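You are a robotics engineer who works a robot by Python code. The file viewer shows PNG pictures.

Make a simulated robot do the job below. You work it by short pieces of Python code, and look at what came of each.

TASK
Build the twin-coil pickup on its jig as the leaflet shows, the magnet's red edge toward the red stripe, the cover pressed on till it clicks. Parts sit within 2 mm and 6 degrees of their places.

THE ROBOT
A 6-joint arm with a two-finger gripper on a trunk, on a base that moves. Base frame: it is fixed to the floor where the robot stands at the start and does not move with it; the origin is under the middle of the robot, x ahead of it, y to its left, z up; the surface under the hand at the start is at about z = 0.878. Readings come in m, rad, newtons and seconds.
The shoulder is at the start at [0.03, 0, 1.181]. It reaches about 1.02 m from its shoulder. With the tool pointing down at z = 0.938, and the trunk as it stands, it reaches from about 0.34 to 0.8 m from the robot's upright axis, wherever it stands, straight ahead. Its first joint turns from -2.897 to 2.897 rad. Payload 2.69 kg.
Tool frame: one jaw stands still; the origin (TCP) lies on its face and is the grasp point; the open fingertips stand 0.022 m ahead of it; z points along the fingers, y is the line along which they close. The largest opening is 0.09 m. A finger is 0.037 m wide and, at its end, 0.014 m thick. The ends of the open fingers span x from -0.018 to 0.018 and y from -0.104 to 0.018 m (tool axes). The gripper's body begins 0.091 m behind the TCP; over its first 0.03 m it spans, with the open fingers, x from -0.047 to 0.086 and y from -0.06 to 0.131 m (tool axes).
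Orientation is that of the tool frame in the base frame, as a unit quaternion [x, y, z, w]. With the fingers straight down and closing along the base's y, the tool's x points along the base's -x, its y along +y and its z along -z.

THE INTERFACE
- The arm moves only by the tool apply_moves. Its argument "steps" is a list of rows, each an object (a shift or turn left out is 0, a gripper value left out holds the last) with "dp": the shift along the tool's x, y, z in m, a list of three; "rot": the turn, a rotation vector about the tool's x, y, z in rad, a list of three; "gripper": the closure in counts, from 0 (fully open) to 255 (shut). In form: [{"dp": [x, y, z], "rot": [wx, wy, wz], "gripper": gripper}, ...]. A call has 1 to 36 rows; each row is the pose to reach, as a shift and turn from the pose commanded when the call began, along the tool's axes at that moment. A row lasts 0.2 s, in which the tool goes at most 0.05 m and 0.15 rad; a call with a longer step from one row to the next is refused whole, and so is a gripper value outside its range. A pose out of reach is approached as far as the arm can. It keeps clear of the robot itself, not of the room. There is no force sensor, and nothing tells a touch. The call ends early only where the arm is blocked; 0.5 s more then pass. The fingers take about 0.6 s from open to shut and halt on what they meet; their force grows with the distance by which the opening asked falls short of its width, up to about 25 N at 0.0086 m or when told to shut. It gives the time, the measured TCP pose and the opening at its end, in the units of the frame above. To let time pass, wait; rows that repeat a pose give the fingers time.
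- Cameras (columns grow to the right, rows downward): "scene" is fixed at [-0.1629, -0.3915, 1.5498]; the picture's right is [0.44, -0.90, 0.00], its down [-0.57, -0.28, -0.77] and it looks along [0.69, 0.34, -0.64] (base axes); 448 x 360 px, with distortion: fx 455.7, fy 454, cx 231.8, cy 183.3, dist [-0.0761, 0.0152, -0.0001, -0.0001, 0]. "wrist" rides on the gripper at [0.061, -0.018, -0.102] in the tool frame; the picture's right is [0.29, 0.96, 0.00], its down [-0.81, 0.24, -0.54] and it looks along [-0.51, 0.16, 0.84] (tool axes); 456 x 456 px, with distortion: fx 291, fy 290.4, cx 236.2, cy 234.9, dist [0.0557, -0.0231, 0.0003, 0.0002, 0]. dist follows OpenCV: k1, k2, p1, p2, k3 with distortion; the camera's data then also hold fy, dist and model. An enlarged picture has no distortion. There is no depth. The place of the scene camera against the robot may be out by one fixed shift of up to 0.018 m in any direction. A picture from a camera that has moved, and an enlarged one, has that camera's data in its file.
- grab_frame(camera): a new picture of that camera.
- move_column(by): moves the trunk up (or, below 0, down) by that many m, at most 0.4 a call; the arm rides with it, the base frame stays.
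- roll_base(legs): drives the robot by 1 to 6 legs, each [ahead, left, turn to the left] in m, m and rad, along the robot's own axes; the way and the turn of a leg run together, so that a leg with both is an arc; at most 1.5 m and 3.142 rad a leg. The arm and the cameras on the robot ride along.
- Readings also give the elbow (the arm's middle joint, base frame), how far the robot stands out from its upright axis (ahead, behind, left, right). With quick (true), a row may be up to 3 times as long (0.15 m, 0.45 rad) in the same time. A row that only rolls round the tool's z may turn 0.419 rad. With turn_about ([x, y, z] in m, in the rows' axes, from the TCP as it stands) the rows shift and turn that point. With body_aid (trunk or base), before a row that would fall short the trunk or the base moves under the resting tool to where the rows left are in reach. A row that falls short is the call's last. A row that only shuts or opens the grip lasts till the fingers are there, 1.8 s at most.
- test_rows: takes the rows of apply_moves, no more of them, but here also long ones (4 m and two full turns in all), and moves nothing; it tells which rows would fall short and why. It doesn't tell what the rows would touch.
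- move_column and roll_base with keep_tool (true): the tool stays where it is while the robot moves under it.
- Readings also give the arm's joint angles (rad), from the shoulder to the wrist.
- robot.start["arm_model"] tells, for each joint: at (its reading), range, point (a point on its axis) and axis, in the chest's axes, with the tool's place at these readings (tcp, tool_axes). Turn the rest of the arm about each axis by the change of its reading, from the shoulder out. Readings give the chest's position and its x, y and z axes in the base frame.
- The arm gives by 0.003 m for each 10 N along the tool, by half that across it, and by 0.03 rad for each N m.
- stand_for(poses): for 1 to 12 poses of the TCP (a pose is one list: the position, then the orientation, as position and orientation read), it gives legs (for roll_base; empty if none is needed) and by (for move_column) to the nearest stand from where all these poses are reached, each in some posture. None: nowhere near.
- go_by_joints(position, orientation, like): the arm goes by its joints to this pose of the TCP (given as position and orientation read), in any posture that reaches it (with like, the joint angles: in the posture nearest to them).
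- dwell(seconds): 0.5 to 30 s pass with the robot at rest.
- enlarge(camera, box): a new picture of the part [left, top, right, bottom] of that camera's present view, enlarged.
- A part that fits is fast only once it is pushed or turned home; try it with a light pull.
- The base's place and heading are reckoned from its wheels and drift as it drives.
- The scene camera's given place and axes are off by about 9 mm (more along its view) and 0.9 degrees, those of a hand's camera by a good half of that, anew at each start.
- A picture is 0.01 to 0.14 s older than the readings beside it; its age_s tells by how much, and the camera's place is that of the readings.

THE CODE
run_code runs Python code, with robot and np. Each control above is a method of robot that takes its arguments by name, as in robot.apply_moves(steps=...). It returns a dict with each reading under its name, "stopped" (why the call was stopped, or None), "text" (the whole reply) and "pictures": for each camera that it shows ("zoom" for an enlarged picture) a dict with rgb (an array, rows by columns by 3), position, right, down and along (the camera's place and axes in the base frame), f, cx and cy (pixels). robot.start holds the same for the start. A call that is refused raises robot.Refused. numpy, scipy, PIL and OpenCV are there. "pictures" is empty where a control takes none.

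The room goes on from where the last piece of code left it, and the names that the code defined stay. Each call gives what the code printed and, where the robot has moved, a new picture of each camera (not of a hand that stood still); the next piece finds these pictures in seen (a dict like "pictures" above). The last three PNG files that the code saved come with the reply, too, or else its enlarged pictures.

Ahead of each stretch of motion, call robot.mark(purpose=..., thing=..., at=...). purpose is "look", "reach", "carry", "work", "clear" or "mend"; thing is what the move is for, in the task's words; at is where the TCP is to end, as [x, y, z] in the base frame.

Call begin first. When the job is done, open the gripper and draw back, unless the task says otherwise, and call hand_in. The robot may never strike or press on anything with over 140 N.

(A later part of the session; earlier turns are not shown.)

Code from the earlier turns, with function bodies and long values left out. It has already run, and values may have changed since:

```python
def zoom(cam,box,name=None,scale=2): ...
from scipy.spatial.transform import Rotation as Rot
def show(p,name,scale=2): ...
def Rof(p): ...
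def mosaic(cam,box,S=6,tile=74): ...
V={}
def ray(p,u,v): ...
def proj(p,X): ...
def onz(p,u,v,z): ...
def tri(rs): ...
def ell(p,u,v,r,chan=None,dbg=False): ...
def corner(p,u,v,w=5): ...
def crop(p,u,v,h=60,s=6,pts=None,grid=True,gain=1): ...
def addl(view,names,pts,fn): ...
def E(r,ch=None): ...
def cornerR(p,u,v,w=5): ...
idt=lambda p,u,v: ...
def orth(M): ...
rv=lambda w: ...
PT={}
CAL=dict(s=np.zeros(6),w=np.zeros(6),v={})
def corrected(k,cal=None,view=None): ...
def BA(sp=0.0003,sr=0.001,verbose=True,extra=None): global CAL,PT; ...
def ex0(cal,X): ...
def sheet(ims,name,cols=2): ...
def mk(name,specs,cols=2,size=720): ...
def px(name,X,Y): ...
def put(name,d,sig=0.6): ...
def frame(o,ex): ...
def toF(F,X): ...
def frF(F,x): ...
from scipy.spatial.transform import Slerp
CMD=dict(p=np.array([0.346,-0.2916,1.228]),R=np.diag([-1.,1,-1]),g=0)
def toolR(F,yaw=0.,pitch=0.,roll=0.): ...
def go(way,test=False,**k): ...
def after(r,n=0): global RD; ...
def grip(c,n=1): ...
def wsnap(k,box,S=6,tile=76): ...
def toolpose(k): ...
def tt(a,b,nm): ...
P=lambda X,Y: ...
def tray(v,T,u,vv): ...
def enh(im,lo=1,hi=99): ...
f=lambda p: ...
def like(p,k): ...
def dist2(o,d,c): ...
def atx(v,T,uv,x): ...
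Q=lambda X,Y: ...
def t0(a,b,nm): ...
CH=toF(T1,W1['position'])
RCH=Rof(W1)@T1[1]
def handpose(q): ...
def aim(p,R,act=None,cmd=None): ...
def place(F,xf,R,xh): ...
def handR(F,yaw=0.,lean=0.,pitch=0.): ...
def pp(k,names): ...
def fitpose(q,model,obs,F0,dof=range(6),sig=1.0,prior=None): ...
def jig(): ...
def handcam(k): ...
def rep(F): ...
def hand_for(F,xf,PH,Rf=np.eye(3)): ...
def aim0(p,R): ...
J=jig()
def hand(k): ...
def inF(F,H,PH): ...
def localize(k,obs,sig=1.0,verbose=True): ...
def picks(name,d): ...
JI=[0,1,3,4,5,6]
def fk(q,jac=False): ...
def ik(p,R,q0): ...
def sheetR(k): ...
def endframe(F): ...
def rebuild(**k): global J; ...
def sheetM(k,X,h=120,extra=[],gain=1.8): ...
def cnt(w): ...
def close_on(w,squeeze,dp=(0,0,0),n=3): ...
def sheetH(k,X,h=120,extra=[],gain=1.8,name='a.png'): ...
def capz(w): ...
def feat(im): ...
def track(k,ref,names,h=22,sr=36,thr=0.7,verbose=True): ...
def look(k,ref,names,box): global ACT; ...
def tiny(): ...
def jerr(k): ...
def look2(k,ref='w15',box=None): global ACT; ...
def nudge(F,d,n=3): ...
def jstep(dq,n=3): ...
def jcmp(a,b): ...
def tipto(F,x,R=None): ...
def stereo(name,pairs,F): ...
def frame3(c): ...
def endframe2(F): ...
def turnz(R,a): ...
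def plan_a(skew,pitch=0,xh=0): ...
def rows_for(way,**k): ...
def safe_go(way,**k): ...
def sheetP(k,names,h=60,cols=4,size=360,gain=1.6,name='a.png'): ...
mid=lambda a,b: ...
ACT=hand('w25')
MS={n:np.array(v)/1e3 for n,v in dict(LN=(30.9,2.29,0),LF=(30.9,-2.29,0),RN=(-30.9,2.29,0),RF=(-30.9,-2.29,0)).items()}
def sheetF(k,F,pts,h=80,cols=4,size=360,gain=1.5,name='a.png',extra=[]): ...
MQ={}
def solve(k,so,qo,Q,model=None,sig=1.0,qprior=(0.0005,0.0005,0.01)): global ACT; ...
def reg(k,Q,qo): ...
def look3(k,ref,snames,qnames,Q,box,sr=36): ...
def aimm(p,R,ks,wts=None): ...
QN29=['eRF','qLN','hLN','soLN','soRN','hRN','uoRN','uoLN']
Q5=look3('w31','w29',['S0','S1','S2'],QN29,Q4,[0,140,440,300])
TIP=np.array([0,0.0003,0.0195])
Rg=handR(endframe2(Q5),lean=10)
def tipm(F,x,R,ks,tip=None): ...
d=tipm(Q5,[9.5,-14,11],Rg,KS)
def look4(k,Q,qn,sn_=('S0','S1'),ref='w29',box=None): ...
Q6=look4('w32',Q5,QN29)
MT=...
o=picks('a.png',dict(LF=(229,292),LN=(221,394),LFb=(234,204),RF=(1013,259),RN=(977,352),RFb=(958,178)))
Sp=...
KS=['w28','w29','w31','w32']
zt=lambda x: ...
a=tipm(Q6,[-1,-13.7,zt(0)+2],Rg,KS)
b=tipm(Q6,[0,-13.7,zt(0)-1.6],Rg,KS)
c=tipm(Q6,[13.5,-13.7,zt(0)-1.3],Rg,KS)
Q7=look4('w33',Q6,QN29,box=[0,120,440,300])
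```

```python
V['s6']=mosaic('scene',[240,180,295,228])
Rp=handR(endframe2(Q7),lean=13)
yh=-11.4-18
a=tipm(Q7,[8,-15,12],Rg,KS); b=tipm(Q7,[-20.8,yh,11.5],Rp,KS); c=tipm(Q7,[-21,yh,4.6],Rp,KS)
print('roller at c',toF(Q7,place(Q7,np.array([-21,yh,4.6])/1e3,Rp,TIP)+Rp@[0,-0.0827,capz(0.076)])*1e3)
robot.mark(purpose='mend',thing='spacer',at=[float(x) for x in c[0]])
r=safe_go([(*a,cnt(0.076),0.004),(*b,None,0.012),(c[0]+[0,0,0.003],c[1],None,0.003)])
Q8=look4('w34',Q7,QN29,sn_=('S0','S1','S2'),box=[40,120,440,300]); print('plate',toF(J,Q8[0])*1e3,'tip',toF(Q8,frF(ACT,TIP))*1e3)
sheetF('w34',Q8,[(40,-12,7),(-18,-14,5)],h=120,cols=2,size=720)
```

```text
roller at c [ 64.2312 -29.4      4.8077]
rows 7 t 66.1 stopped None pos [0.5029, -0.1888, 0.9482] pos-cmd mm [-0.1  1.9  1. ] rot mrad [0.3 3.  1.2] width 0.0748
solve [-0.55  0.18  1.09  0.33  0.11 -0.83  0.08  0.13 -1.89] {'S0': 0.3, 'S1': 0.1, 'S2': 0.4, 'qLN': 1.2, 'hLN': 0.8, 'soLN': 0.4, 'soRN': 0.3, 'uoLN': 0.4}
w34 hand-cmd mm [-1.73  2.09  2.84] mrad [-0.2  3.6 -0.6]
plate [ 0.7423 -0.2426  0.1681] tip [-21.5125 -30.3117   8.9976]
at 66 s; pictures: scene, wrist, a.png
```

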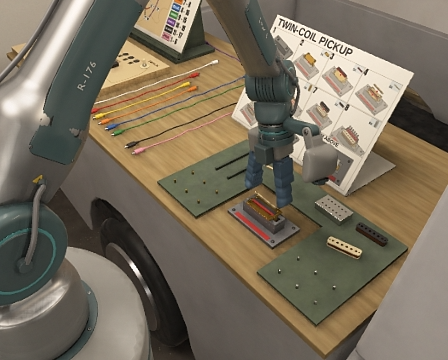

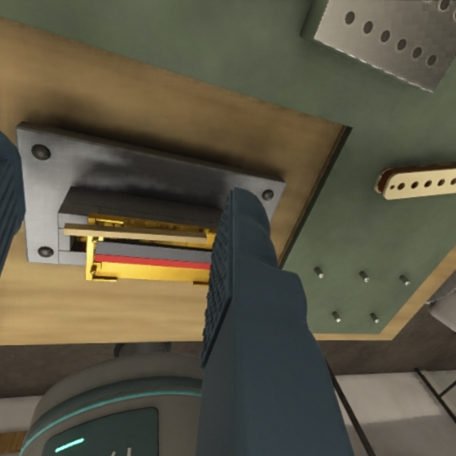

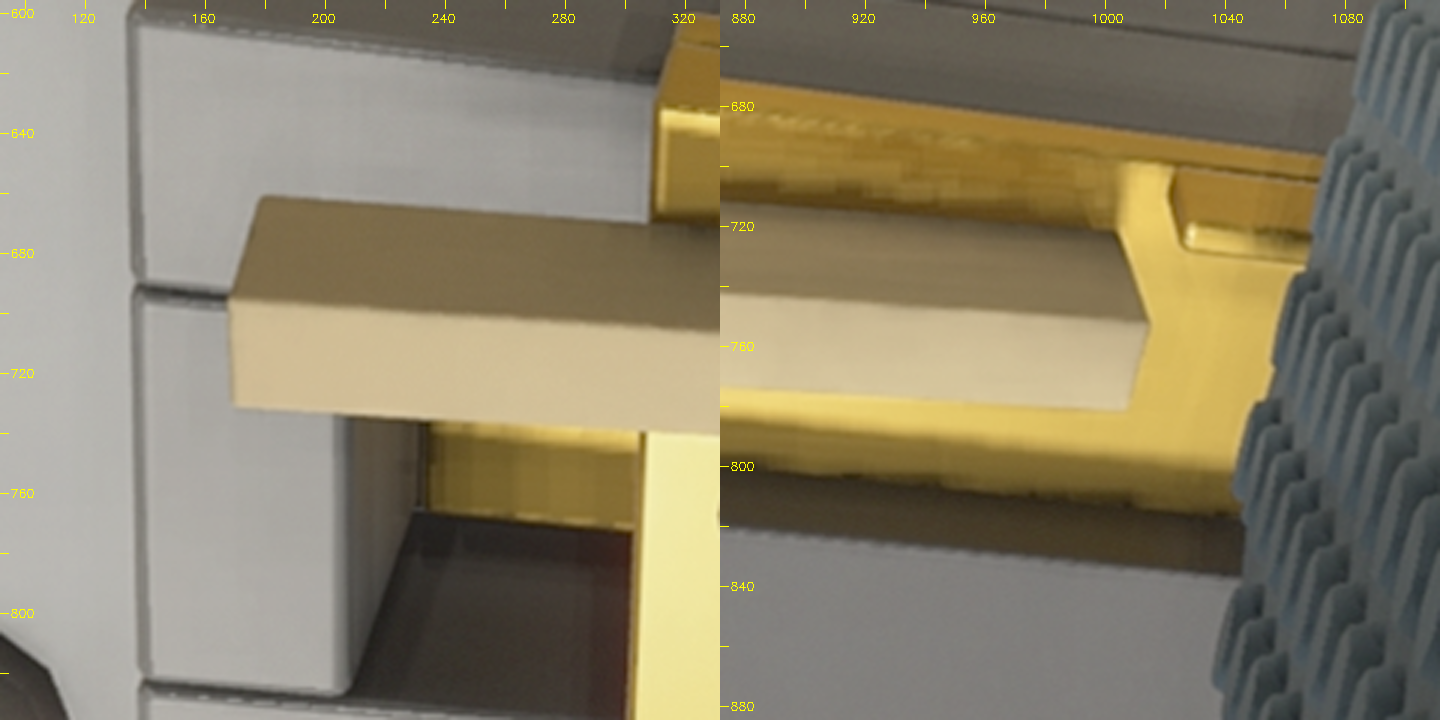

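```python
o=picks('a.png',dict(LF=(229,297),LN=(233,406),LFb=(262,196),RF=(1151,324),RN=(1128,410),RFb=(1116,231)))
Sp=fitpose(corrected('w34'),MT,o,(frF(Q8,[0.012,-0.014,0.0075]),Q8[1]@rv([0,-0.056,0.02])),prior=[0.005,0.005,0.0003,0.01,0.005,0.05])
print(np.round(toF(Q8,frF(Sp,[MT[n] for n in MT]))*1e3,2))
KS=['w29','w31','w32','w34']
Rq=handR(endframe2(Q8),lean=6.5)
a=tipm(Q8,[-20.6,yh,4.5],Rp,KS); b=tipm(Q8,[-8.0,yh,4.3],Rp,KS); c=tipm(Q8,[-9.7,-27,4.6],handR(endframe2(Q8),lean=10),KS); d=tipm(Q8,[-9.5,-24.9,3.0],Rq,KS)
robot.mark(purpose='mend',thing='spacer',at=[float(x) for x in d[0]])
r=safe_go([(*a,None,0.002),(*b,None,0.003),(*c,None,0.002),(*d,None,0.002)])
Q9=look4('w35',Q8,QN29,sn_=('S0','S1','S2'),box=[40,120,440,300]); print('plate',toF(J,Q9[0])*1e3,'tip',toF(Q9,frF(ACT,TIP))*1e3)
sheetF('w35',Q9,[(51,-12,8),(-7,-14,5)],h=120,cols=2,size=720)
```

```text
fit rms px 0.47 delta [-0.51 -0.07  0.14  5.95  0.25 -2.35]
[[ 42.36 -15.06   9.32]
 [ 42.31 -12.02   9.34]
 [-19.33 -16.15   5.88]
 [-19.39 -13.11   5.89]
 [ 42.62 -15.03   4.75]
 [-19.08 -16.12   1.3 ]]
rows 11 t 68.8 stopped None pos [0.5021, -0.1796, 0.9431] pos-cmd mm [-0.5  0.5  0.6] rot mrad [-2.1 -5.   3.5] width 0.0748
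solve [ 0.17 -0.13  0.23 -1.14  0.77 -1.18  0.04  0.63  6.64] {'S0': 0.7, 'S1': 1.1, 'qLN': 0.5, 'hLN': 0.6, 'soLN': 0.5, 'uoLN': 0.2}
w35 hand-cmd mm [-1.63  2.24  2.55] mrad [-1.9 -1.2  1.4]
plate [0.7824 0.3848 0.1681] tip [ -9.9017 -26.3106   3.5681]
at 69 s; pictures: scene, wrist, a.png
```

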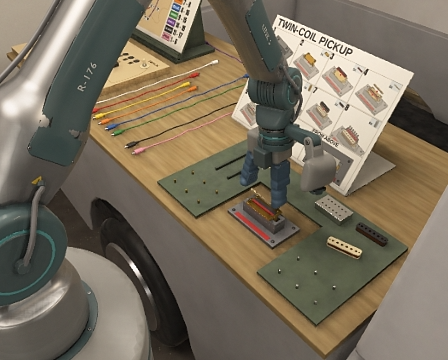

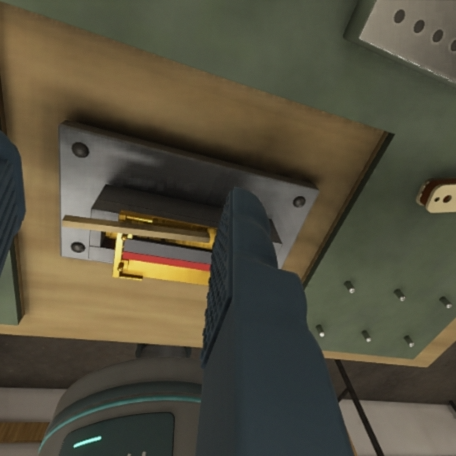

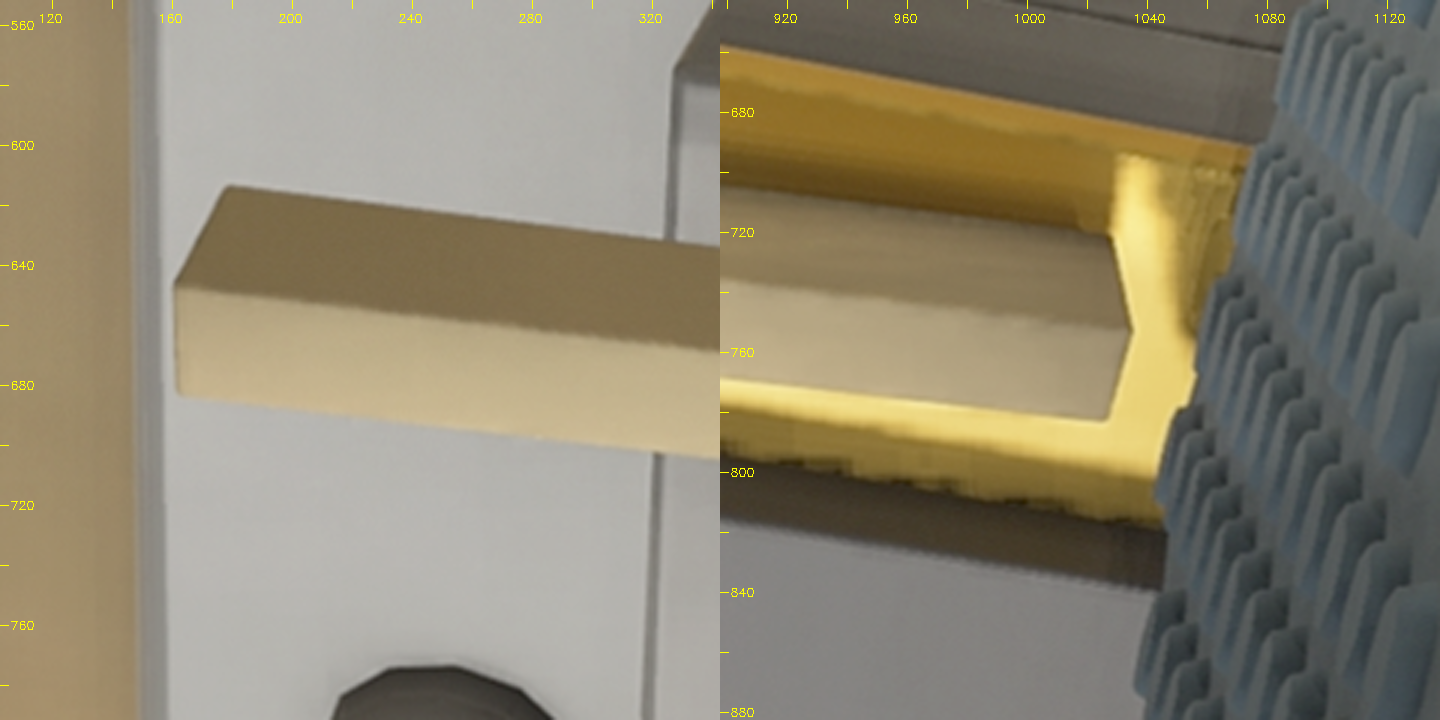

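```python
o=picks('a.png',dict(LF=(173,286),LN=(180,394),LFb=(227,185),RF=(1134,332),RN=(1109,421),RFb=(1111,234)))
Sp=fitpose(corrected('w35'),MT,o,(frF(Q9,[0.023,-0.014,0.008]),Q9[1]@rv([0,-0.068,0.02])),prior=[0.005,0.005,0.0003,0.01,0.005,0.05])
print(np.round(toF(Q9,frF(Sp,[MT[n] for n in MT]))*1e3,2)); print(np.round(toF(ACT,frF(Sp,[MT[n] for n in MT]))*1e3,2))
print('roller in spacer frame',toF(Sp,frF(ACT,[-0.011,-0.0685,capz(0.0615)]))*1e3)
```

```text
fit rms px 0.59 delta [ 0.23 -0.49  1.01 -0.58 -1.36 -1.95]
[[ 54.02 -15.44  11.16]
 [ 53.97 -12.4   11.16]
 [ -7.62 -16.56   6.88]
 [ -7.68 -13.52   6.88]
 [ 54.34 -15.44   6.6 ]
 [ -7.3  -16.56   2.31]]
[[-11.07 -62.3    4.63]
 [-14.1  -62.23   4.63]
 [ -9.75  -1.55  15.92]
 [-12.79  -1.48  15.92]
 [-11.08 -63.13   9.13]
 [ -9.77  -2.39  20.42]]
roller in spacer frame [36.9495 -1.7201 -1.3866]
at 69 s; pictures: none, as the robot has not moved
```

```python
PT_=(toF(ACT,Sp[0])+[0.0012,0.0018,0.0002],ACT[1].T@Sp[1])
r=safe_go([(CMD['p']+CMD['R']@[-0.0012,-0.0012,-0.0002],None,cnt(0.066),0.001)],nmin=3)
r=grip(cnt(0.057))
if r['gripper_width']>0.059:
    up=CMD['p']+[0,0,0.016]+J[1]@[0.004,-0.003,0]
    robot.mark(purpose='mend',thing='spacer',at=[float(x) for x in up])
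    r=safe_go([(CMD['p']+[0,0,0.006],None,None,0.004),(up,None,None,0.008)])
wsnap('w36',[30,170,250,280]); sheetH('w36',frF(PT_,[[0.031,0,0],[-0.031,0,0]]),h=80)
```

```text
rows 3 t 69.9 stopped None pos [0.501, -0.1766, 0.9431] pos-cmd mm [-1.   1.9  0.5] rot mrad [ 0.2 -3.5  3.3] width 0.0647
rows 1 t 70.5 stopped None pos [0.5014, -0.1764, 0.9427] pos-cmd mm [-0.6  2.1  0.1] rot mrad [ 0.6 -1.6  1.3] width 0.0605
rows 4 t 71.6 stopped None pos [0.5059, -0.1752, 0.9586] pos-cmd mm [-0.4  0.9  0. ] rot mrad [ 0.2 -3.6  1.4] width 0.0605
at 72 s; pictures: scene, wrist, a.png
```

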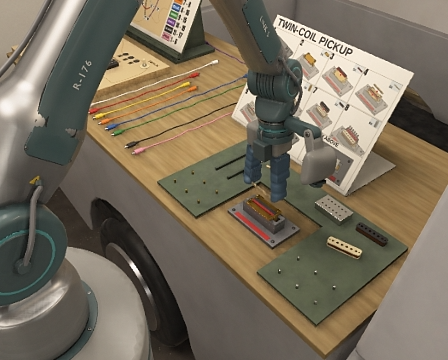

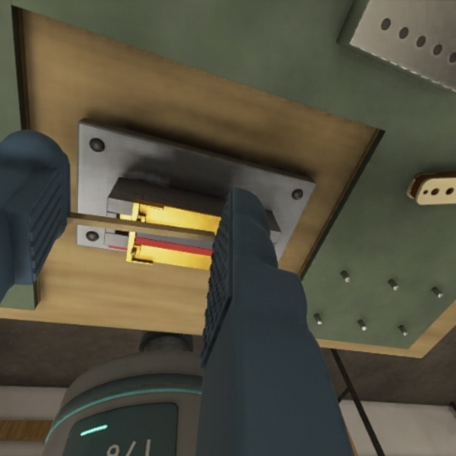

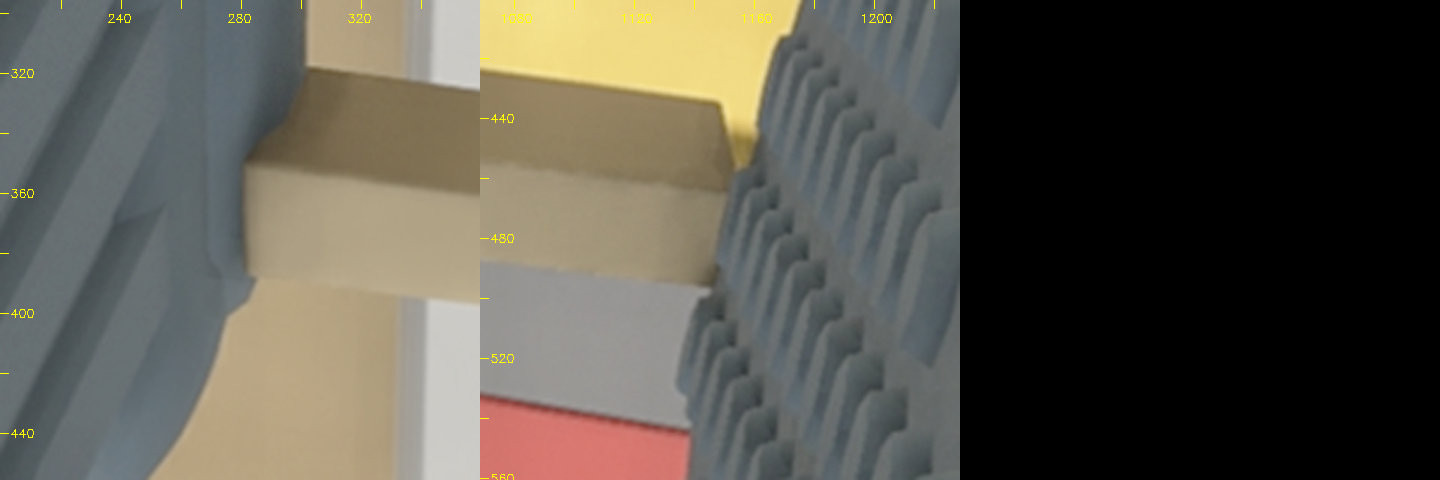

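```python
o=picks('a.png',dict(LF=(243,165),LN=(246,277),LFb=(304,66),RF=(739,191),RN=(712,289),RFb=(720,102)))
o.pop('LFb')
PT_=fitpose(handcam('w36'),MT,o,PT_,prior=[0.001,0.001,0.001,0.1,0.01,0.02]); print(np.round(frF(PT_,[MT[n] for n in MT])*1e3,2))
PC=(frF(PT_,[0,0,-0.00229]),PT_[1])      # centre of the spacer, in the hand
RAILZ=toF(J,PT['raR'])[2]; print('rail top',RAILZ,toF(J,PT['raR']),toF(J,PT['raRl']))
for sg in(1,-1):
    h=hand_for(J,[0.169,-0.058,RAILZ+0.0026+0.006],PC,rv([sg*np.radians(55),0,0])); print(sg,h[1][:,2]@J[1])
```

```text
fit rms px 0.41 delta [-0.04 -0.61  0.39 29.13  5.35 -5.41]
[[ -9.09 -60.43   4.66]
 [-12.13 -60.36   4.57]
 [ -8.1    0.38  15.62]
 [-11.14   0.45  15.53]
 [ -9.24 -61.24   9.17]
 [ -8.25  -0.43  20.12]]
rail top -0.02247503746708135 [ 0.145  -0.0254 -0.0225] [ 0.1508 -0.0253 -0.0225]
1 [-0.1773  0.7887 -0.5886]
-1 [-0.1773 -0.8229 -0.5398]
at 72 s; pictures: none, as the robot has not moved
```

```python
def jpath(way,q0=None,**k):
    rows,_=rows_for(way,**k); q=np.array(RD['joint angles'])[JI] if q0 is None else q0; out=[]
    for r_ in rows:
        q=ik(CMD['p']+CMD['R']@r_['dp'],CMD['R']@rv(r_['rot']),q); out.append(q)
    out=np.array(out); print(len(rows),'min',out.min(0).round(2),'max',out.max(0).round(2),'end',out[-1].round(2),'largest step',np.abs(np.diff(out,axis=0)).max(0).round(2)); return out
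OFF=np.array([-0.002,0.0025,0.002])
RX=lambda d: rv([np.radians(d),0,0])
h1=hand_for(J,[0.11,-0.04,0.022],PC,RX(-25)); h2=hand_for(J,[0.168,-0.058,RAILZ+0.020],PC,RX(-55)); h3=hand_for(J,[0.168,-0.058,RAILZ+0.0026+0.004],PC,RX(-55))
way=[(*aim0(*h1),None),(*aim0(*h2),None),(*aim0(*h3),None,0.006)]
jpath(way)
for nm,x in dict(corner=[-0.018,0,0.0195],cornerback=[-0.018,0.018,0.0195],roller=[-0.011,-0.067,0.005],blob=[-0.047,0.1,-0.08],body=[-0.047,-0.06,-0.091]).items(): print(nm,np.round(toF(J,frF(h3,x))*1e3,1))
robot.mark(purpose='mend',thing='spacer',at=[float(x) for x in way[-1][0]])
r=safe_go(way)
if r: wsnap('w37',[0,60,330,330]); show(V['w37'],'a.png',0.6)
```

```text
11 min [-0.16  0.58  1.97 -2.32  0.32 -2.74] max [ 0.26  0.85  2.24 -0.27  0.95 -0.16] end [-0.16  0.85  2.22 -2.32  0.95 -0.16] largest step [0.07 0.08 0.06 0.58 0.19 0.66]
corner [136.9 -54.8 -23.7]
cornerback [119.2 -52.  -22.2]
roller [205.3 -57.3 -15.6]
blob [56.7 58.6 14.1]
body [216.   42.5   6.6]
rows 11 t 74.9 stopped None pos [0.5806, -0.0552, 0.9226] pos-cmd mm [-2.7  0.6  0.7] rot mrad [ 0.5  0.9 -3.4] width 0.0605
at 75 s; pictures: scene, wrist, a.png
```

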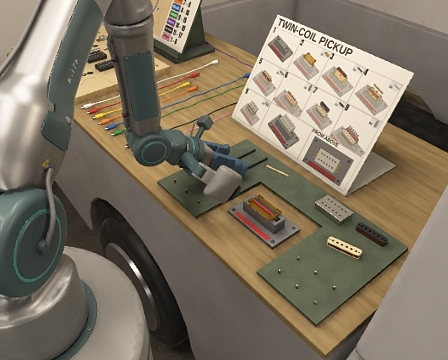

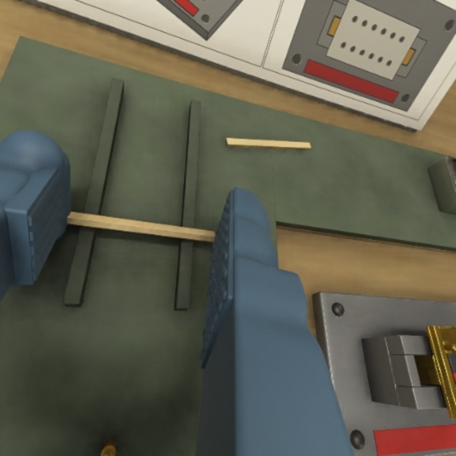

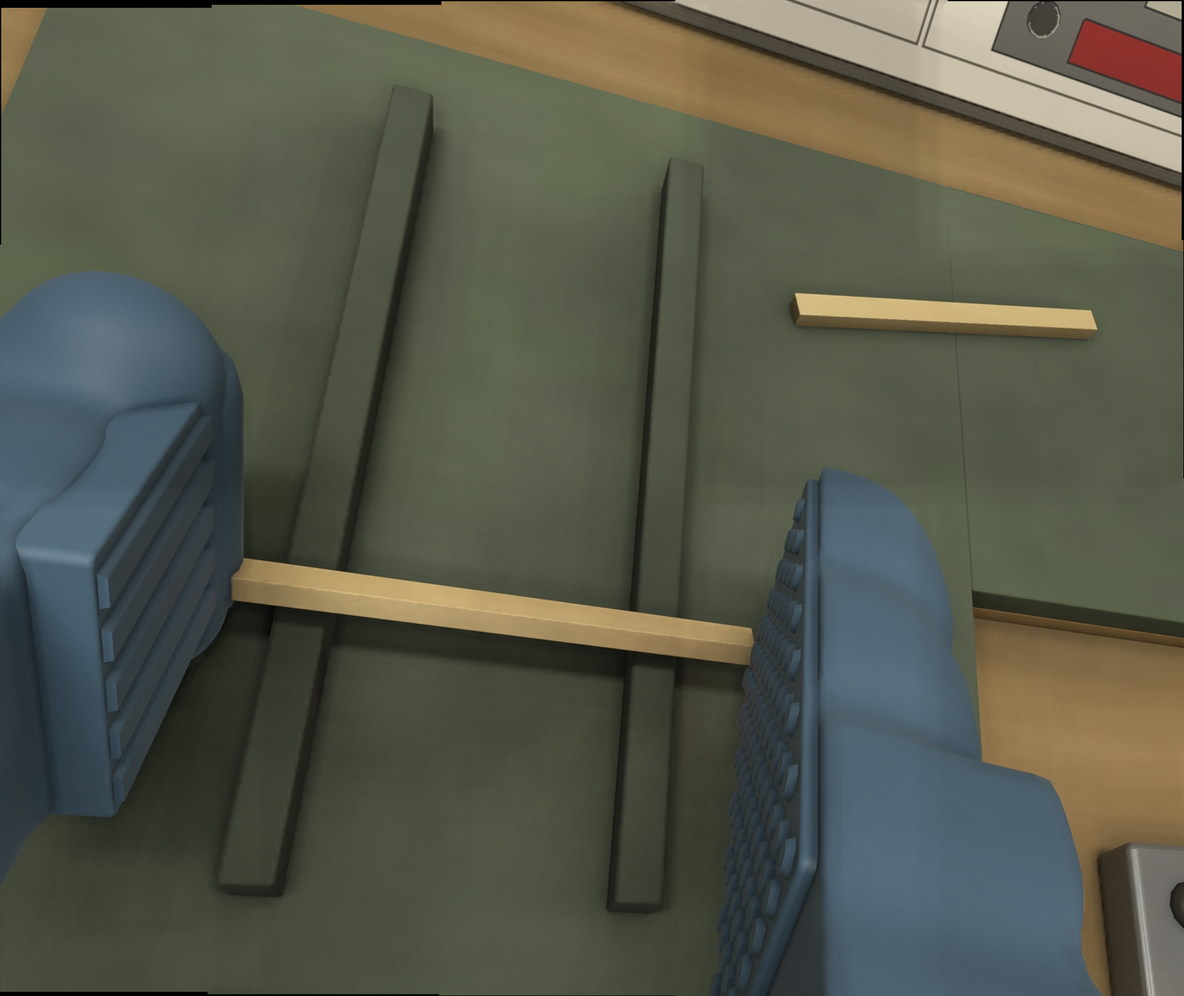

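```python
sheetP('w37',[mid('cLN','cLF'),mid('cRN','cRF'),mid('raR','raRl'),'m6'],h=70,gain=1.8)
```

```text
at 75 s; pictures: a.png
```

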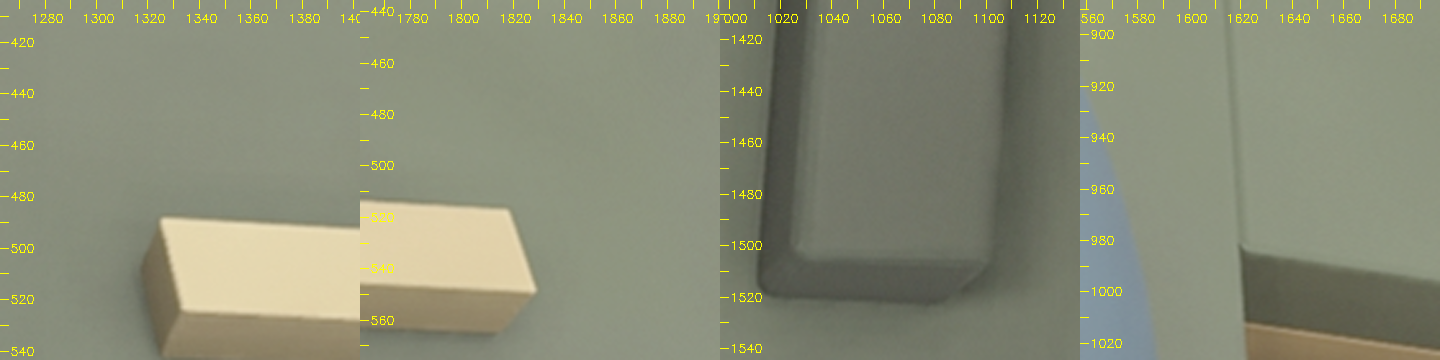

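```python
put('a.png',dict(cLF=(160,217),cLN=(181,310),cRF=(511,209),cRN=(537,292),cRNb=(499,333),raR=(991,262),raRl=(796,254),m6=(1242,251)),sig=1.0)
rebuild(verbose=False); print(CAL['w'],CAL['v']['w37']*1e3); ACT=hand('w37')
pj=inF(J,ACT,PC)
p,R=aim(*hand_for(J,[0.168,pj[0][1],RAILZ+0.0026+0.0005],PC,RX(-55))); print((p-CMD['p'])@J[1]*1e3)
r=safe_go([(p,CMD['R'],None,0.002)])
r=grip(cnt(0.067))
wsnap('w38',[0,60,330,330])
sheetP('w38',[frF(J,[0.197,pj[0][1],RAILZ+0.002]),frF(J,[0.139,pj[0][1],RAILZ+0.002])],h=100,cols=2,size=480)
```

```text
[ 0.0068 -0.0033  0.0019  0.0051  0.0076  0.0074] [ 0.0278  0.5595  1.1887  0.7701 -0.4617  0.1297]
w37 hand-cmd mm [-1.68  1.55 -0.04] mrad [ 1.9 -0.6 -6.2]
part at mm [167.36 -58.67 -15.23] deg [-54.99   0.04  -0.34]
[ 0.6224 -0.1474 -4.0898]
rows 3 t 75.9 stopped None pos [0.5819, -0.0545, 0.9189] pos-cmd mm [-1.8  0.8  1.1] rot mrad [ 0.2  2.7 -6.3] width 0.0605
rows 1 t 76.7 stopped None pos [0.5819, -0.0549, 0.9185] pos-cmd mm [-1.8  0.4  0.7] rot mrad [ 1.8  1.5 -4.6] width 0.0662
at 77 s; pictures: scene, wrist, a.png
```

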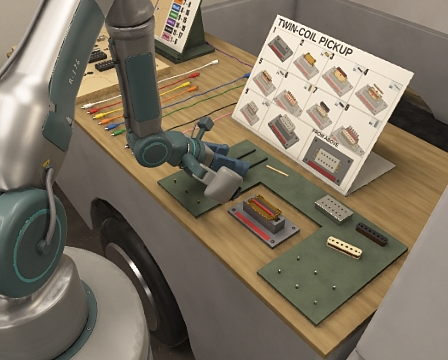

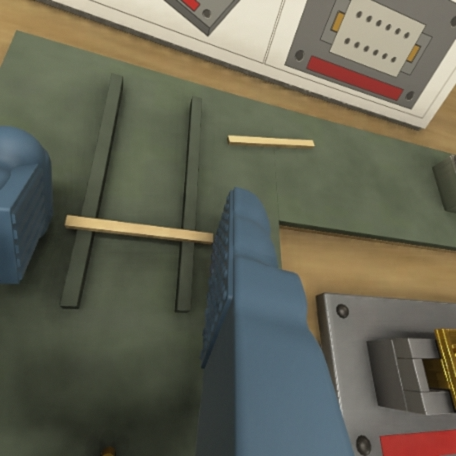

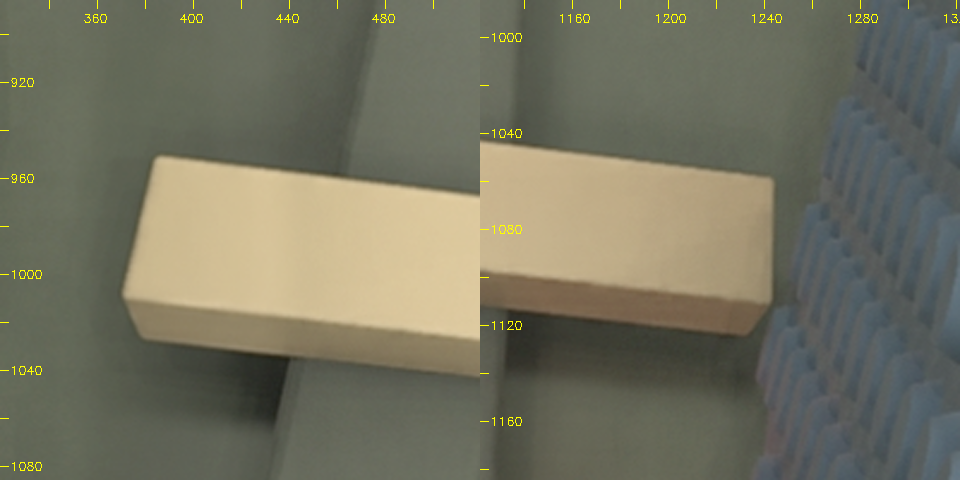

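```python
RL=['cLF','cLN','cRF','cRN','raR','raRl','m6']
ACT=localize('w38',track('w38','w37',RL),0.8)
o=picks('a.png',dict(LF=(155,155),LN=(122,295),LNb=(141,339),RF=(774,179),RN=(772,303),RNb=(749,336)))
Sa=fitpose(corrected('w38'),MS,o,(frF(J,[0.168,-0.059,RAILZ+0.00305]),J[1]),dof=[0,1,2,5]); print(toF(J,Sa[0])*1e3)
for n in('LF','LN','RF','RN'): PT['a2'+n]=frF(Sa,MS[n])
OFF=np.array([-0.0016,0.0018,0.0002])
Rg=handR(endframe2(Sa),lean=11); pg=place(Sa,[-0.0309-0.002,0,0],Rg,[-0.0095,0.0003,0.0167])
Rh=Slerp([0,1],Rot.from_matrix([CMD['R'],Rg]))(0.5).as_matrix(); ph=place(Sa,[-0.0309-0.003,0,0.004],Rh,[-0.0095,0.0003,0.0167])
way=[(*aim0(ph,Rh),None),(*aim0(pg+[0,0,0.002],Rg),None)]
jpath(way)
robot.mark(purpose='mend',thing='spacer',at=[float(x) for x in way[-1][0]])
r=safe_go(way)
wsnap('w39',[0,0,330,330]); sheetP('w39',[mid('a2LN','a2LF'),mid('a2RN','a2RF'),mid('cLN','cLF'),mid('raR','raRl')],h=70,gain=1.8)
```

```text
ncc {'cLF': 0.99, 'cLN': 0.99, 'cRF': 0.99, 'cRN': 0.99, 'raR': 0.97, 'raRl': 0.98, 'm6': 0.99}
loc [ 0.44 -0.84  0.41  0.14  0.03  0.44] res {'cLF': 0.1, 'cLN': 0.1, 'cRF': 0.2, 'cRN': 0.1, 'raR': 0.2, 'raRl': 0.2, 'm6': 0.1}
w38 hand-cmd mm [-0.78  0.35  0.06] mrad [ 1.3  0.1 -5.9]
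fit rms px 0.44 delta [-0.11 -0.03  0.71  2.54]
[167.8871 -59.0286 -18.7148]
9 min [-0.14  0.73  1.64 -2.29  0.37 -2.56] max [ 0.04  0.84  2.21 -0.26  0.85 -0.23] end [ 0.04  0.84  1.64 -0.26  0.75 -2.56] largest step [0.03 0.04 0.1  0.5  0.15 0.55]
rows 9 t 79.0 stopped None pos [0.5998, -0.0639, 0.9185] pos-cmd mm [-0.8  1.  -0.3] rot mrad [ 1.6 -0.   0.6] width 0.0662
at 79 s; pictures: scene, wrist, a.png
```

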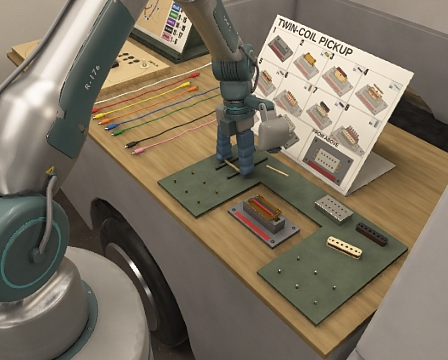

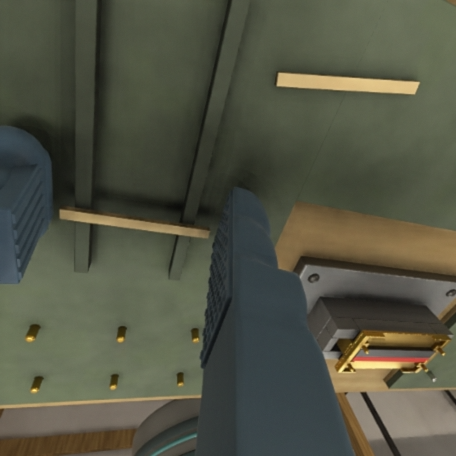

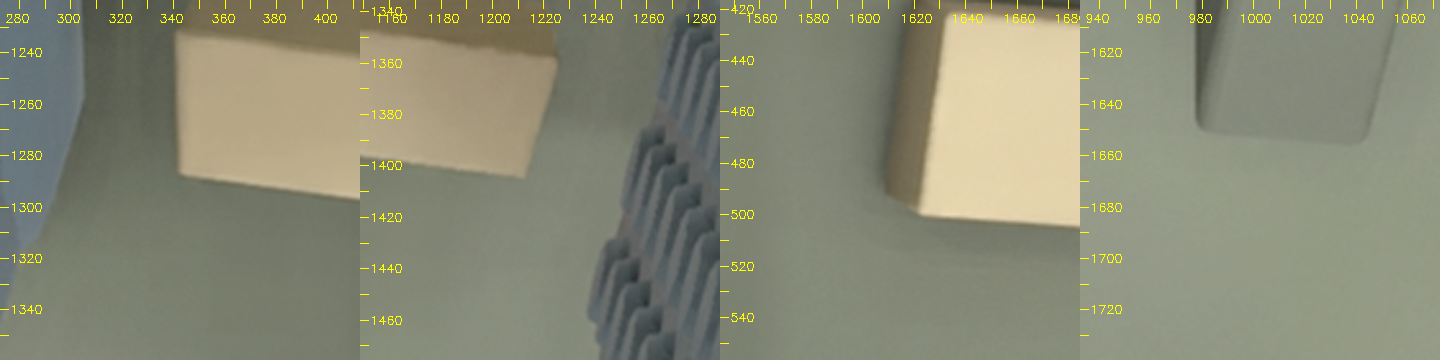

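```python
o=picks('a.png',dict(a2LF=(176,31),a2LN=(179,175),a2RF=(558,58),a2RN=(526,179),cLF=(944,11),cLN=(920,214),raR=(1366,145),raRl=(1198,131)))
o.update(track('w39','w25',['B1','B2','B4','B5'],sr=45))
ACT=localize('w39',o,1.0)
print(np.round(toF(ACT,np.array([PT['a2'+n] for n in('LF','LN','RF','RN')]))*1e3,2))
pg=place(Sa,[-0.0309-0.0009,0,0],Rg,[-0.0095,0.0003,0.0167]); p,R=aim(pg,Rg); print((p-CMD['p'])@J[1]*1e3)
r=safe_go([(p,R,None,0.002)])
A2=['a2LF','a2LN','a2RF','a2RN','raR','B1','B2']
wsnap('w40',[20,170,260,360]); ACT=localize('w40',track('w40','w39',A2),1.0)
print(np.round(toF(ACT,np.array([PT['a2'+n] for n in('LF','LN','RF','RN')]))*1e3,2),'roller',toF(Sa,frF(ACT,[-0.0095,-0.068,capz(0.061)]))*1e3); tiny()
```

```text
ncc {}
loc [-1.67  0.59  0.45  0.73 -1.07  5.56] res {'a2LF': 1.1, 'a2LN': 1.2, 'a2RF': 4.4, 'a2RN': 3.2, 'cLF': 0.7, 'cLN': 2.6, 'raR': 8.5, 'raRl': 8.0}
w39 hand-cmd mm [-2.72  1.43 -1.45] mrad [ 1.3 -1.6  2.7]
[[ -6.18 -63.18   4.83]
 [-10.76 -63.19   4.82]
 [ -6.35  -2.49  16.51]
 [-10.93  -2.5   16.5 ]]
[ 1.8941 -0.8746 -0.3509]
rows 2 t 79.6 stopped None pos [0.6023, -0.0634, 0.92] pos-cmd mm [0.1 0.1 1.6] rot mrad [ 2.9 -1.6  3.3] width 0.0662
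ncc {'a2LF': 0.98, 'a2LN': 0.99, 'a2RF': 0.83, 'a2RN': 0.81, 'raR': 0.97, 'B1': 0.7, 'B2': 0.49}
loc [-1.32 -0.79 -0.04  1.58 -1.84  3.45] res {'a2LF': 1.0, 'a2LN': 0.3, 'a2RF': 0.3, 'a2RN': 1.2, 'raR': 1.0}
w40 hand-cmd mm [-3.08  0.43 -1.08] mrad [ 4.3 -3.8  2.3]
[[ -7.32 -62.33   5.12]
 [-11.9  -62.33   5.12]
 [ -7.3   -1.63  16.69]
 [-11.88  -1.62  16.69]] roller [36.4883 -0.1172 -0.9512]
at 80 s; pictures: scene, wrist, z.png
```

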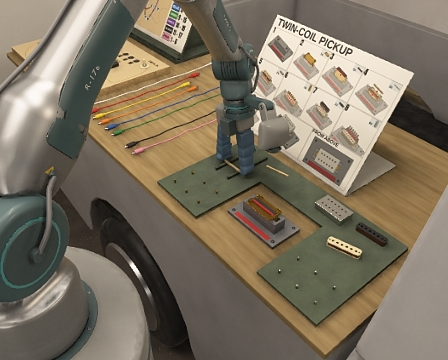

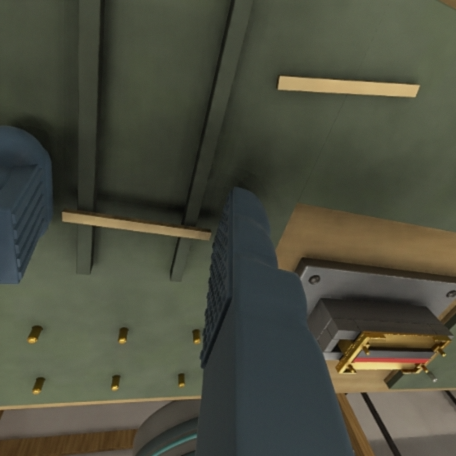

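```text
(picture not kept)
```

```python
o=track('w40','w39',A2[:4],verbose=False); o={n[2:]:v for n,v in o.items()}
PH=fitpose(handcam('w40'),MS,o,(toF(ACT,Sa[0]),ACT[1].T@Sa[1]),prior=[0.003,0.003,0.003,0.003,0.003,0.02])
print(np.round(frF(PH,[MS[n] for n in('LF','LN','RF','RN')])*1e3,2)); rc=toF(PH,[-0.0095,-0.0695,capz(0.061)])*1e3; print('roller',rc)
if -2.8<rc[2]<-0.3:
    r=grip(cnt(0.057)); PH=(PH[0]+[0,0.002,0.0003],PH[1])
    if r['gripper_width']>0.059:
        up=CMD['p']+[0,0,0.034]+J[1]@[-0.012,0.003,0]
        robot.mark(purpose='carry',thing='spacer',at=[float(x) for x in up])
        r=safe_go([(CMD['p']+[0,0,0.008],None,None,0.006),(up,None,None,0.015)])
    wsnap('w41',[30,170,250,280]); sheetH('w41',frF(PH,[[0.031,0,0],[-0.031,0,0]]),h=80)
```

```text
fit rms px 0.40 delta [ 0.    0.03 -0.05  0.12 -0.21 -1.81]
[[ -7.3  -62.34   5.16]
 [-11.88 -62.35   5.16]
 [ -7.39  -1.64  16.75]
 [-11.97  -1.64  16.74]]
roller [37.9575 -0.0777 -1.1886]
rows 1 t 81.4 stopped None pos [0.6015, -0.0624, 0.9185] pos-cmd mm [-0.7  1.1  0.1] rot mrad [3.3 0.3 3.1] width 0.0599
rows 4 t 82.8 stopped None pos [0.593, -0.0716, 0.9527] pos-cmd mm [-1.5  1.7  0.3] rot mrad [3.3 0.3 3.1] width 0.0599
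at 83 s; pictures: scene, wrist, a.png
```

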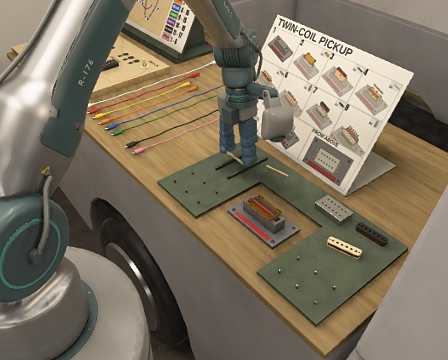

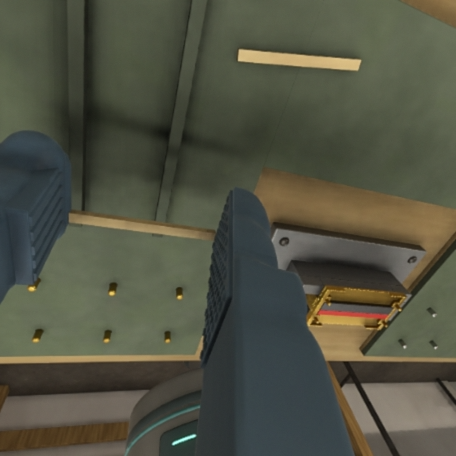

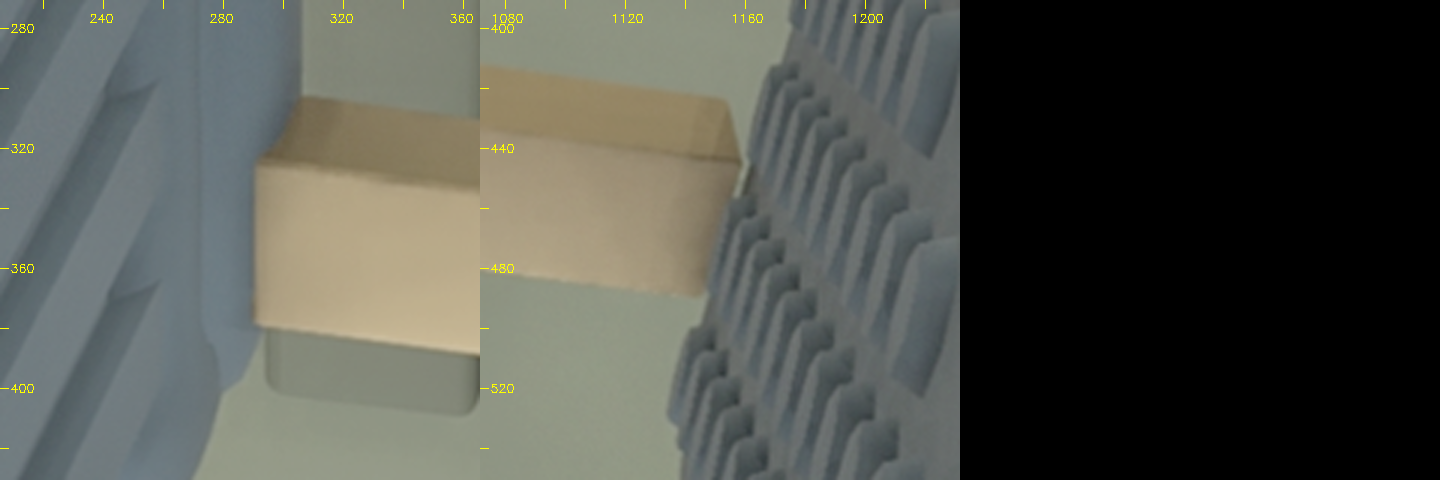

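```python
o=picks('a.png',dict(LF=(256,161),LN=(254,324),RF=(744,163),RN=(704,297),RFb=(726,100)))
PH=fitpose(handcam('w41'),MS,o,PH,prior=[0.001,0.001,0.001,0.3,0.01,0.02]); print(np.round(frF(PH,[MS[n] for n in('LF','LN','RF','RN')])*1e3,2))
Q=(frF(J,[0.0008,0.0004,0.0001]),J[1]@rv([0,0,0.008]))
TILT=rv([0,-np.radians(3.8),0])
OFF=np.array([-0.0015,0.0015,0.0002])
p,R=aim0(*hand_for(Q,[0.0217,-0.0149,0.00635+0.006],PH,TILT))
robot.mark(purpose='carry',thing='spacer',at=[float(x) for x in p])
r=safe_go([(p+[0,0,0.012]+J[1]@[0.012,-0.004,0],R,None,0.028),(p,R,None,0.008)])
wsnap('w42',[40,120,440,350])
sheetF('w42',Q,[(33,-15,4),(22,-17.5,4),(31,12,6),(22,17.5,4)],extra=['S0','S1','S3','S4'])
```

```text
fit rms px 0.67 delta [ -0.15  -0.01  -0.24 -15.6   -3.83   3.25]
[[ -7.39 -60.22   5.58]
 [-11.97 -60.23   5.65]
 [ -7.28   0.44  17.39]
 [-11.86   0.43  17.46]]
rows 8 t 84.8 stopped None pos [0.5003, -0.1783, 0.9458] pos-cmd mm [-1.1 -0.2 -0.8] rot mrad [-0.7  5.7 -4.4] width 0.0599
at 85 s; pictures: scene, wrist, a.png
```

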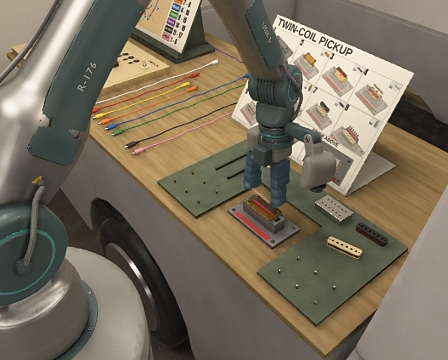

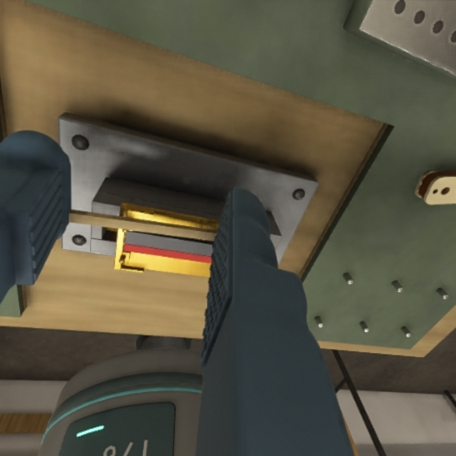

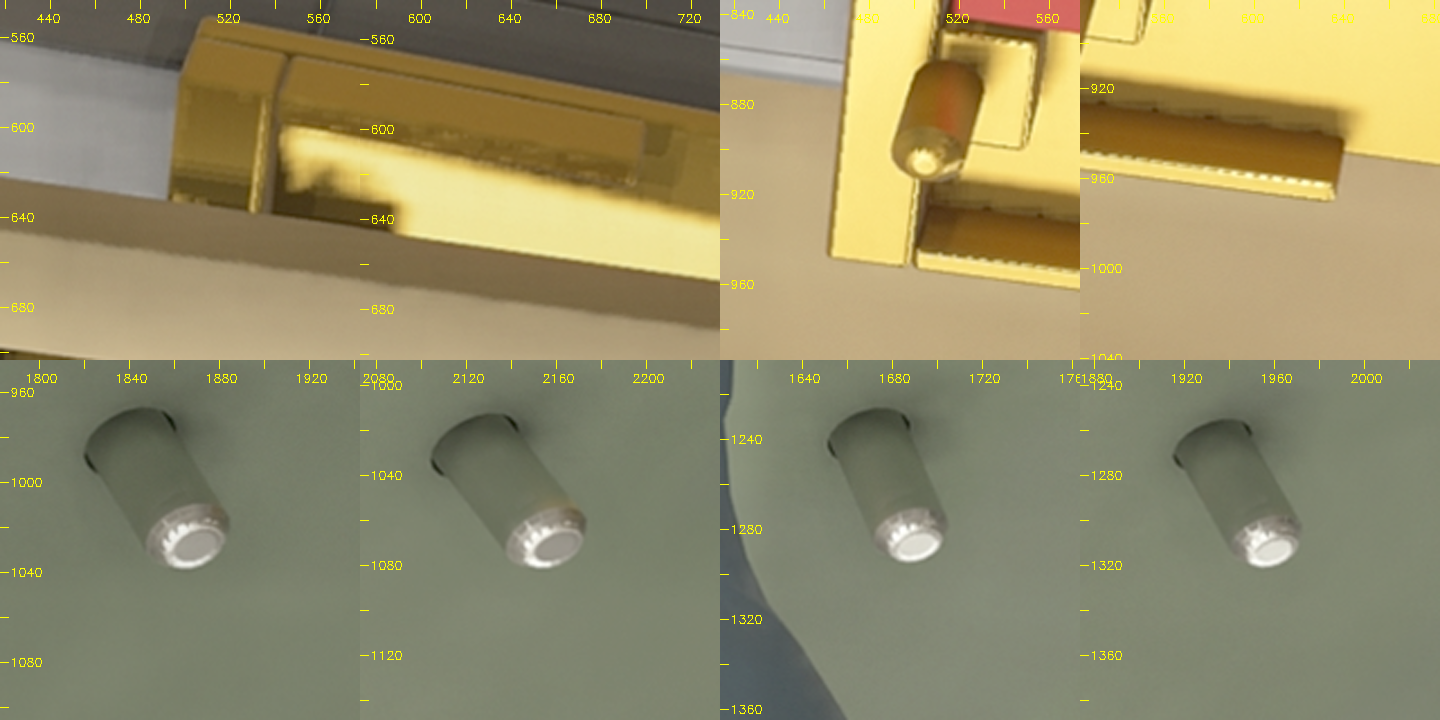

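```python
so=picks('a.png',dict(S0=(194,545),S1=(553,546),S3=(918,543),S4=(1272,549)))
qo=picks('a.png',dict(qLF=(177,92),siLF=(638,196),qLN=(828,258),hLN=(923,162),uoLN=(1026,149),soLN=(1336,201)))
Q=solve('w42',so,qo,Q,sig=1.2,qprior=(0.0007,0.0007,0.01)); print(toF(J,Q[0])*1e3); pj=inF(Q,ACT,PH)
QN42=['qLF','qLN','hLN','uoLN','soLN']; reg('w42',Q,QN42)
p,R=aim(*hand_for(Q,[0.0217,-0.0149,0.00635+0.0006],PH,TILT)); print((p-CMD['p'])@J[1]*1e3)
r=safe_go([(p,R,None,0.002)])
def look5(k,Q,ref='w42',qn=QN42,box=[40,120,440,350]):
    return look4(k,Q,qn,sn_=('S0','S1','S3','S4'),ref=ref,box=box)
Q=look5('w43',Q); pj=inF(Q,ACT,PH)
print(np.round(frF(pj,[MS[n] for n in('LFb','LNb','RFb','RNb')])*1e3,2),'tip corner',toF(Q,frF(ACT,[-0.018,0,0.0195]))*1e3); tiny()
```

```text
solve [ 0.9   0.95  0.49  1.73 -0.33  0.24  0.36 -0.07 -6.03] {'S0': 0.6, 'S1': 0.1, 'S3': 1.1, 'S4': 1.5, 'qLF': 3.3, 'siLF': 3.2, 'qLN': 0.5, 'hLN': 2.6, 'uoLN': 1.4, 'soLN': 1.8}
w42 hand-cmd mm [-1.65  1.42 -1.35] mrad [-1.5  4.5 -4.7]
[1.1653 0.3364 0.1   ]
part at mm [ 21.28 -14.68  10.75] deg [ 0.21 -3.62  0.07]
[ 0.3543 -0.1291 -3.8504]
rows 3 t 85.6 stopped None pos [0.501, -0.1771, 0.9429] pos-cmd mm [-0.7  0.7  0.1] rot mrad [ 2.5  3.1 -2.4] width 0.0599
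solve [-0.88 -0.51  0.86  0.3  -1.19  0.87 -0.08 -0.58 -2.49] {'S0': 0.7, 'S1': 0.3, 'S3': 0.4, 'S4': 0.9, 'qLF': 0.1, 'qLN': 0.4, 'hLN': 0.3, 'uoLN': 0.0, 'soLN': 0.5}
w43 hand-cmd mm [-1.41  1.04 -0.46] mrad [ 2.2  5.2 -5.5]
part at mm [ 21.63 -14.63   7.95] deg [ 0.12 -3.98  0.09]
[[ 52.67 -16.87   7.04]
 [ 52.66 -12.29   7.05]
 [ -8.98 -16.96   2.76]
 [ -8.99 -12.38   2.77]] tip corner [-9.028  -6.2158  3.8355]
at 86 s; pictures: scene, wrist, z.png
```

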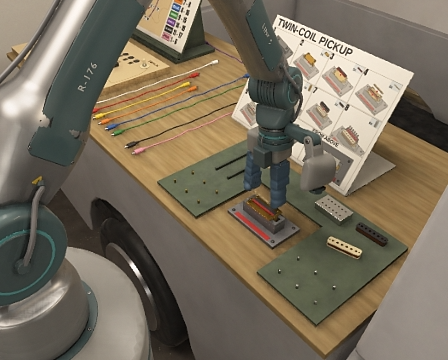

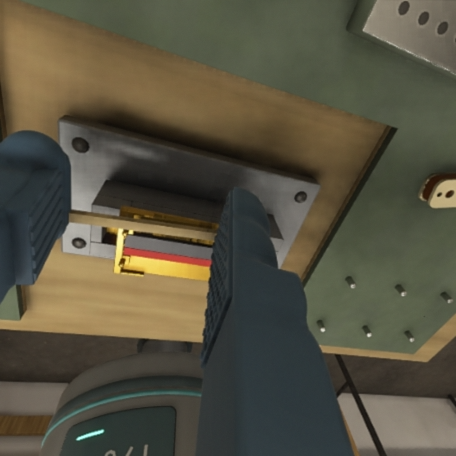

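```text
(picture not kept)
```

```python
print(MS); print(MQ); print(QN42, TIP, OFF, CH, RCH)
print(RD['gripper_width'],CMD)
show(V['w43'],'a.png',0.6)
p=robot.grab_frame(camera='scene'); show(p['pictures']['scene'],'b.png',2)
```

```text
{'LN': array([0.0309, 0.0023, 0.    ]), 'LF': array([ 0.0309, -0.0023,  0.    ]), 'RN': array([-0.0309,  0.0023,  0.    ]), 'RF': array([-0.0309, -0.0023,  0.    ]), 'LFb': array([ 0.0309, -0.0023, -0.0031]), 'RFb': array([-0.0309, -0.0023, -0.0031]), 'LNb': array([ 0.0309,  0.0023, -0.0031]), 'RNb': array([-0.0309,  0.0023, -0.0031])}
{'qLN': array([0.0344, 0.0185, 0.004 ]), 'hLN': array([0.0308, 0.0092, 0.0084]), 'uoLN': array([0.0278, 0.0118, 0.0039]), 'uiLN': array([0.0278, 0.0067, 0.0039]), 'siLN': array([0.0201, 0.0175, 0.0039]), 'soLN': array([0.0201, 0.0185, 0.0039]), 'eLN': array([0.0314, 0.0174, 0.0039]), 'qLF': array([ 0.0344, -0.0185,  0.004 ]), 'hLF': array([ 0.0308, -0.0092,  0.0084]), 'uoLF': array([ 0.0278, -0.0118,  0.0039]), 'uiLF': array([ 0.0278, -0.0067,  0.0039]), 'siLF': array([ 0.0201, -0.0175,  0.0039]), 'soLF': array([ 0.0201, -0.0185,  0.0039]), 'eLF': array([ 0.0314, -0.0174,  0.0039]), 'qRN': array([-0.0344,  0.0185,  0.004 ]), 'hRN': array([-0.0308,  0.0092,  0.0084]), 'uoRN': array([-0.0278,  0.0118,  0.0039]), 'uiRN': array([-0.0278,  0.0067,  0.0039]), 'siRN': array([-0.0201,  0.0175,  0.0039]), 'soRN': array([-0.0201,  0.0185,  0.0039]), 'eRN': array([-0.0314,  0.0174,  0.0039]), 'qRF': array([-0.0344, -0.0185,  0.004 ]), 'hRF': array([-0.0308, -0.0092,  0.0084]), 'uoRF': array([-0.0278, -0.0118,  0.0039]), 'uiRF': array([-0.0278, -0.0067,  0.0039]), 'siRF': array([-0.0201, -0.0175,  0.0039]), 'soRF': array([-0.0201, -0.0185,  0.0039]), 'eRF': array([-0.0314, -0.0174,  0.0039])}
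['qLF', 'qLN', 'hLN', 'uoLN', 'soLN'] [0.     0.0003 0.0195] [-0.0015  0.0015  0.0002] [ 0.0653 -0.0125 -0.1008] [[ 0.2884  0.9575 -0.0091]
 [-0.8123  0.2396 -0.5318]
 [-0.507   0.1607  0.8468]]
0.0599 {'p': array([ 0.5017, -0.1778,  0.9428]), 'R': array([[ 0.9154, -0.3981, -0.0596],
       [-0.4024, -0.9091, -0.1077],
       [-0.0113,  0.1225, -0.9924]]), 'g': 96}
at 86 s; pictures: a.png, b.png
```

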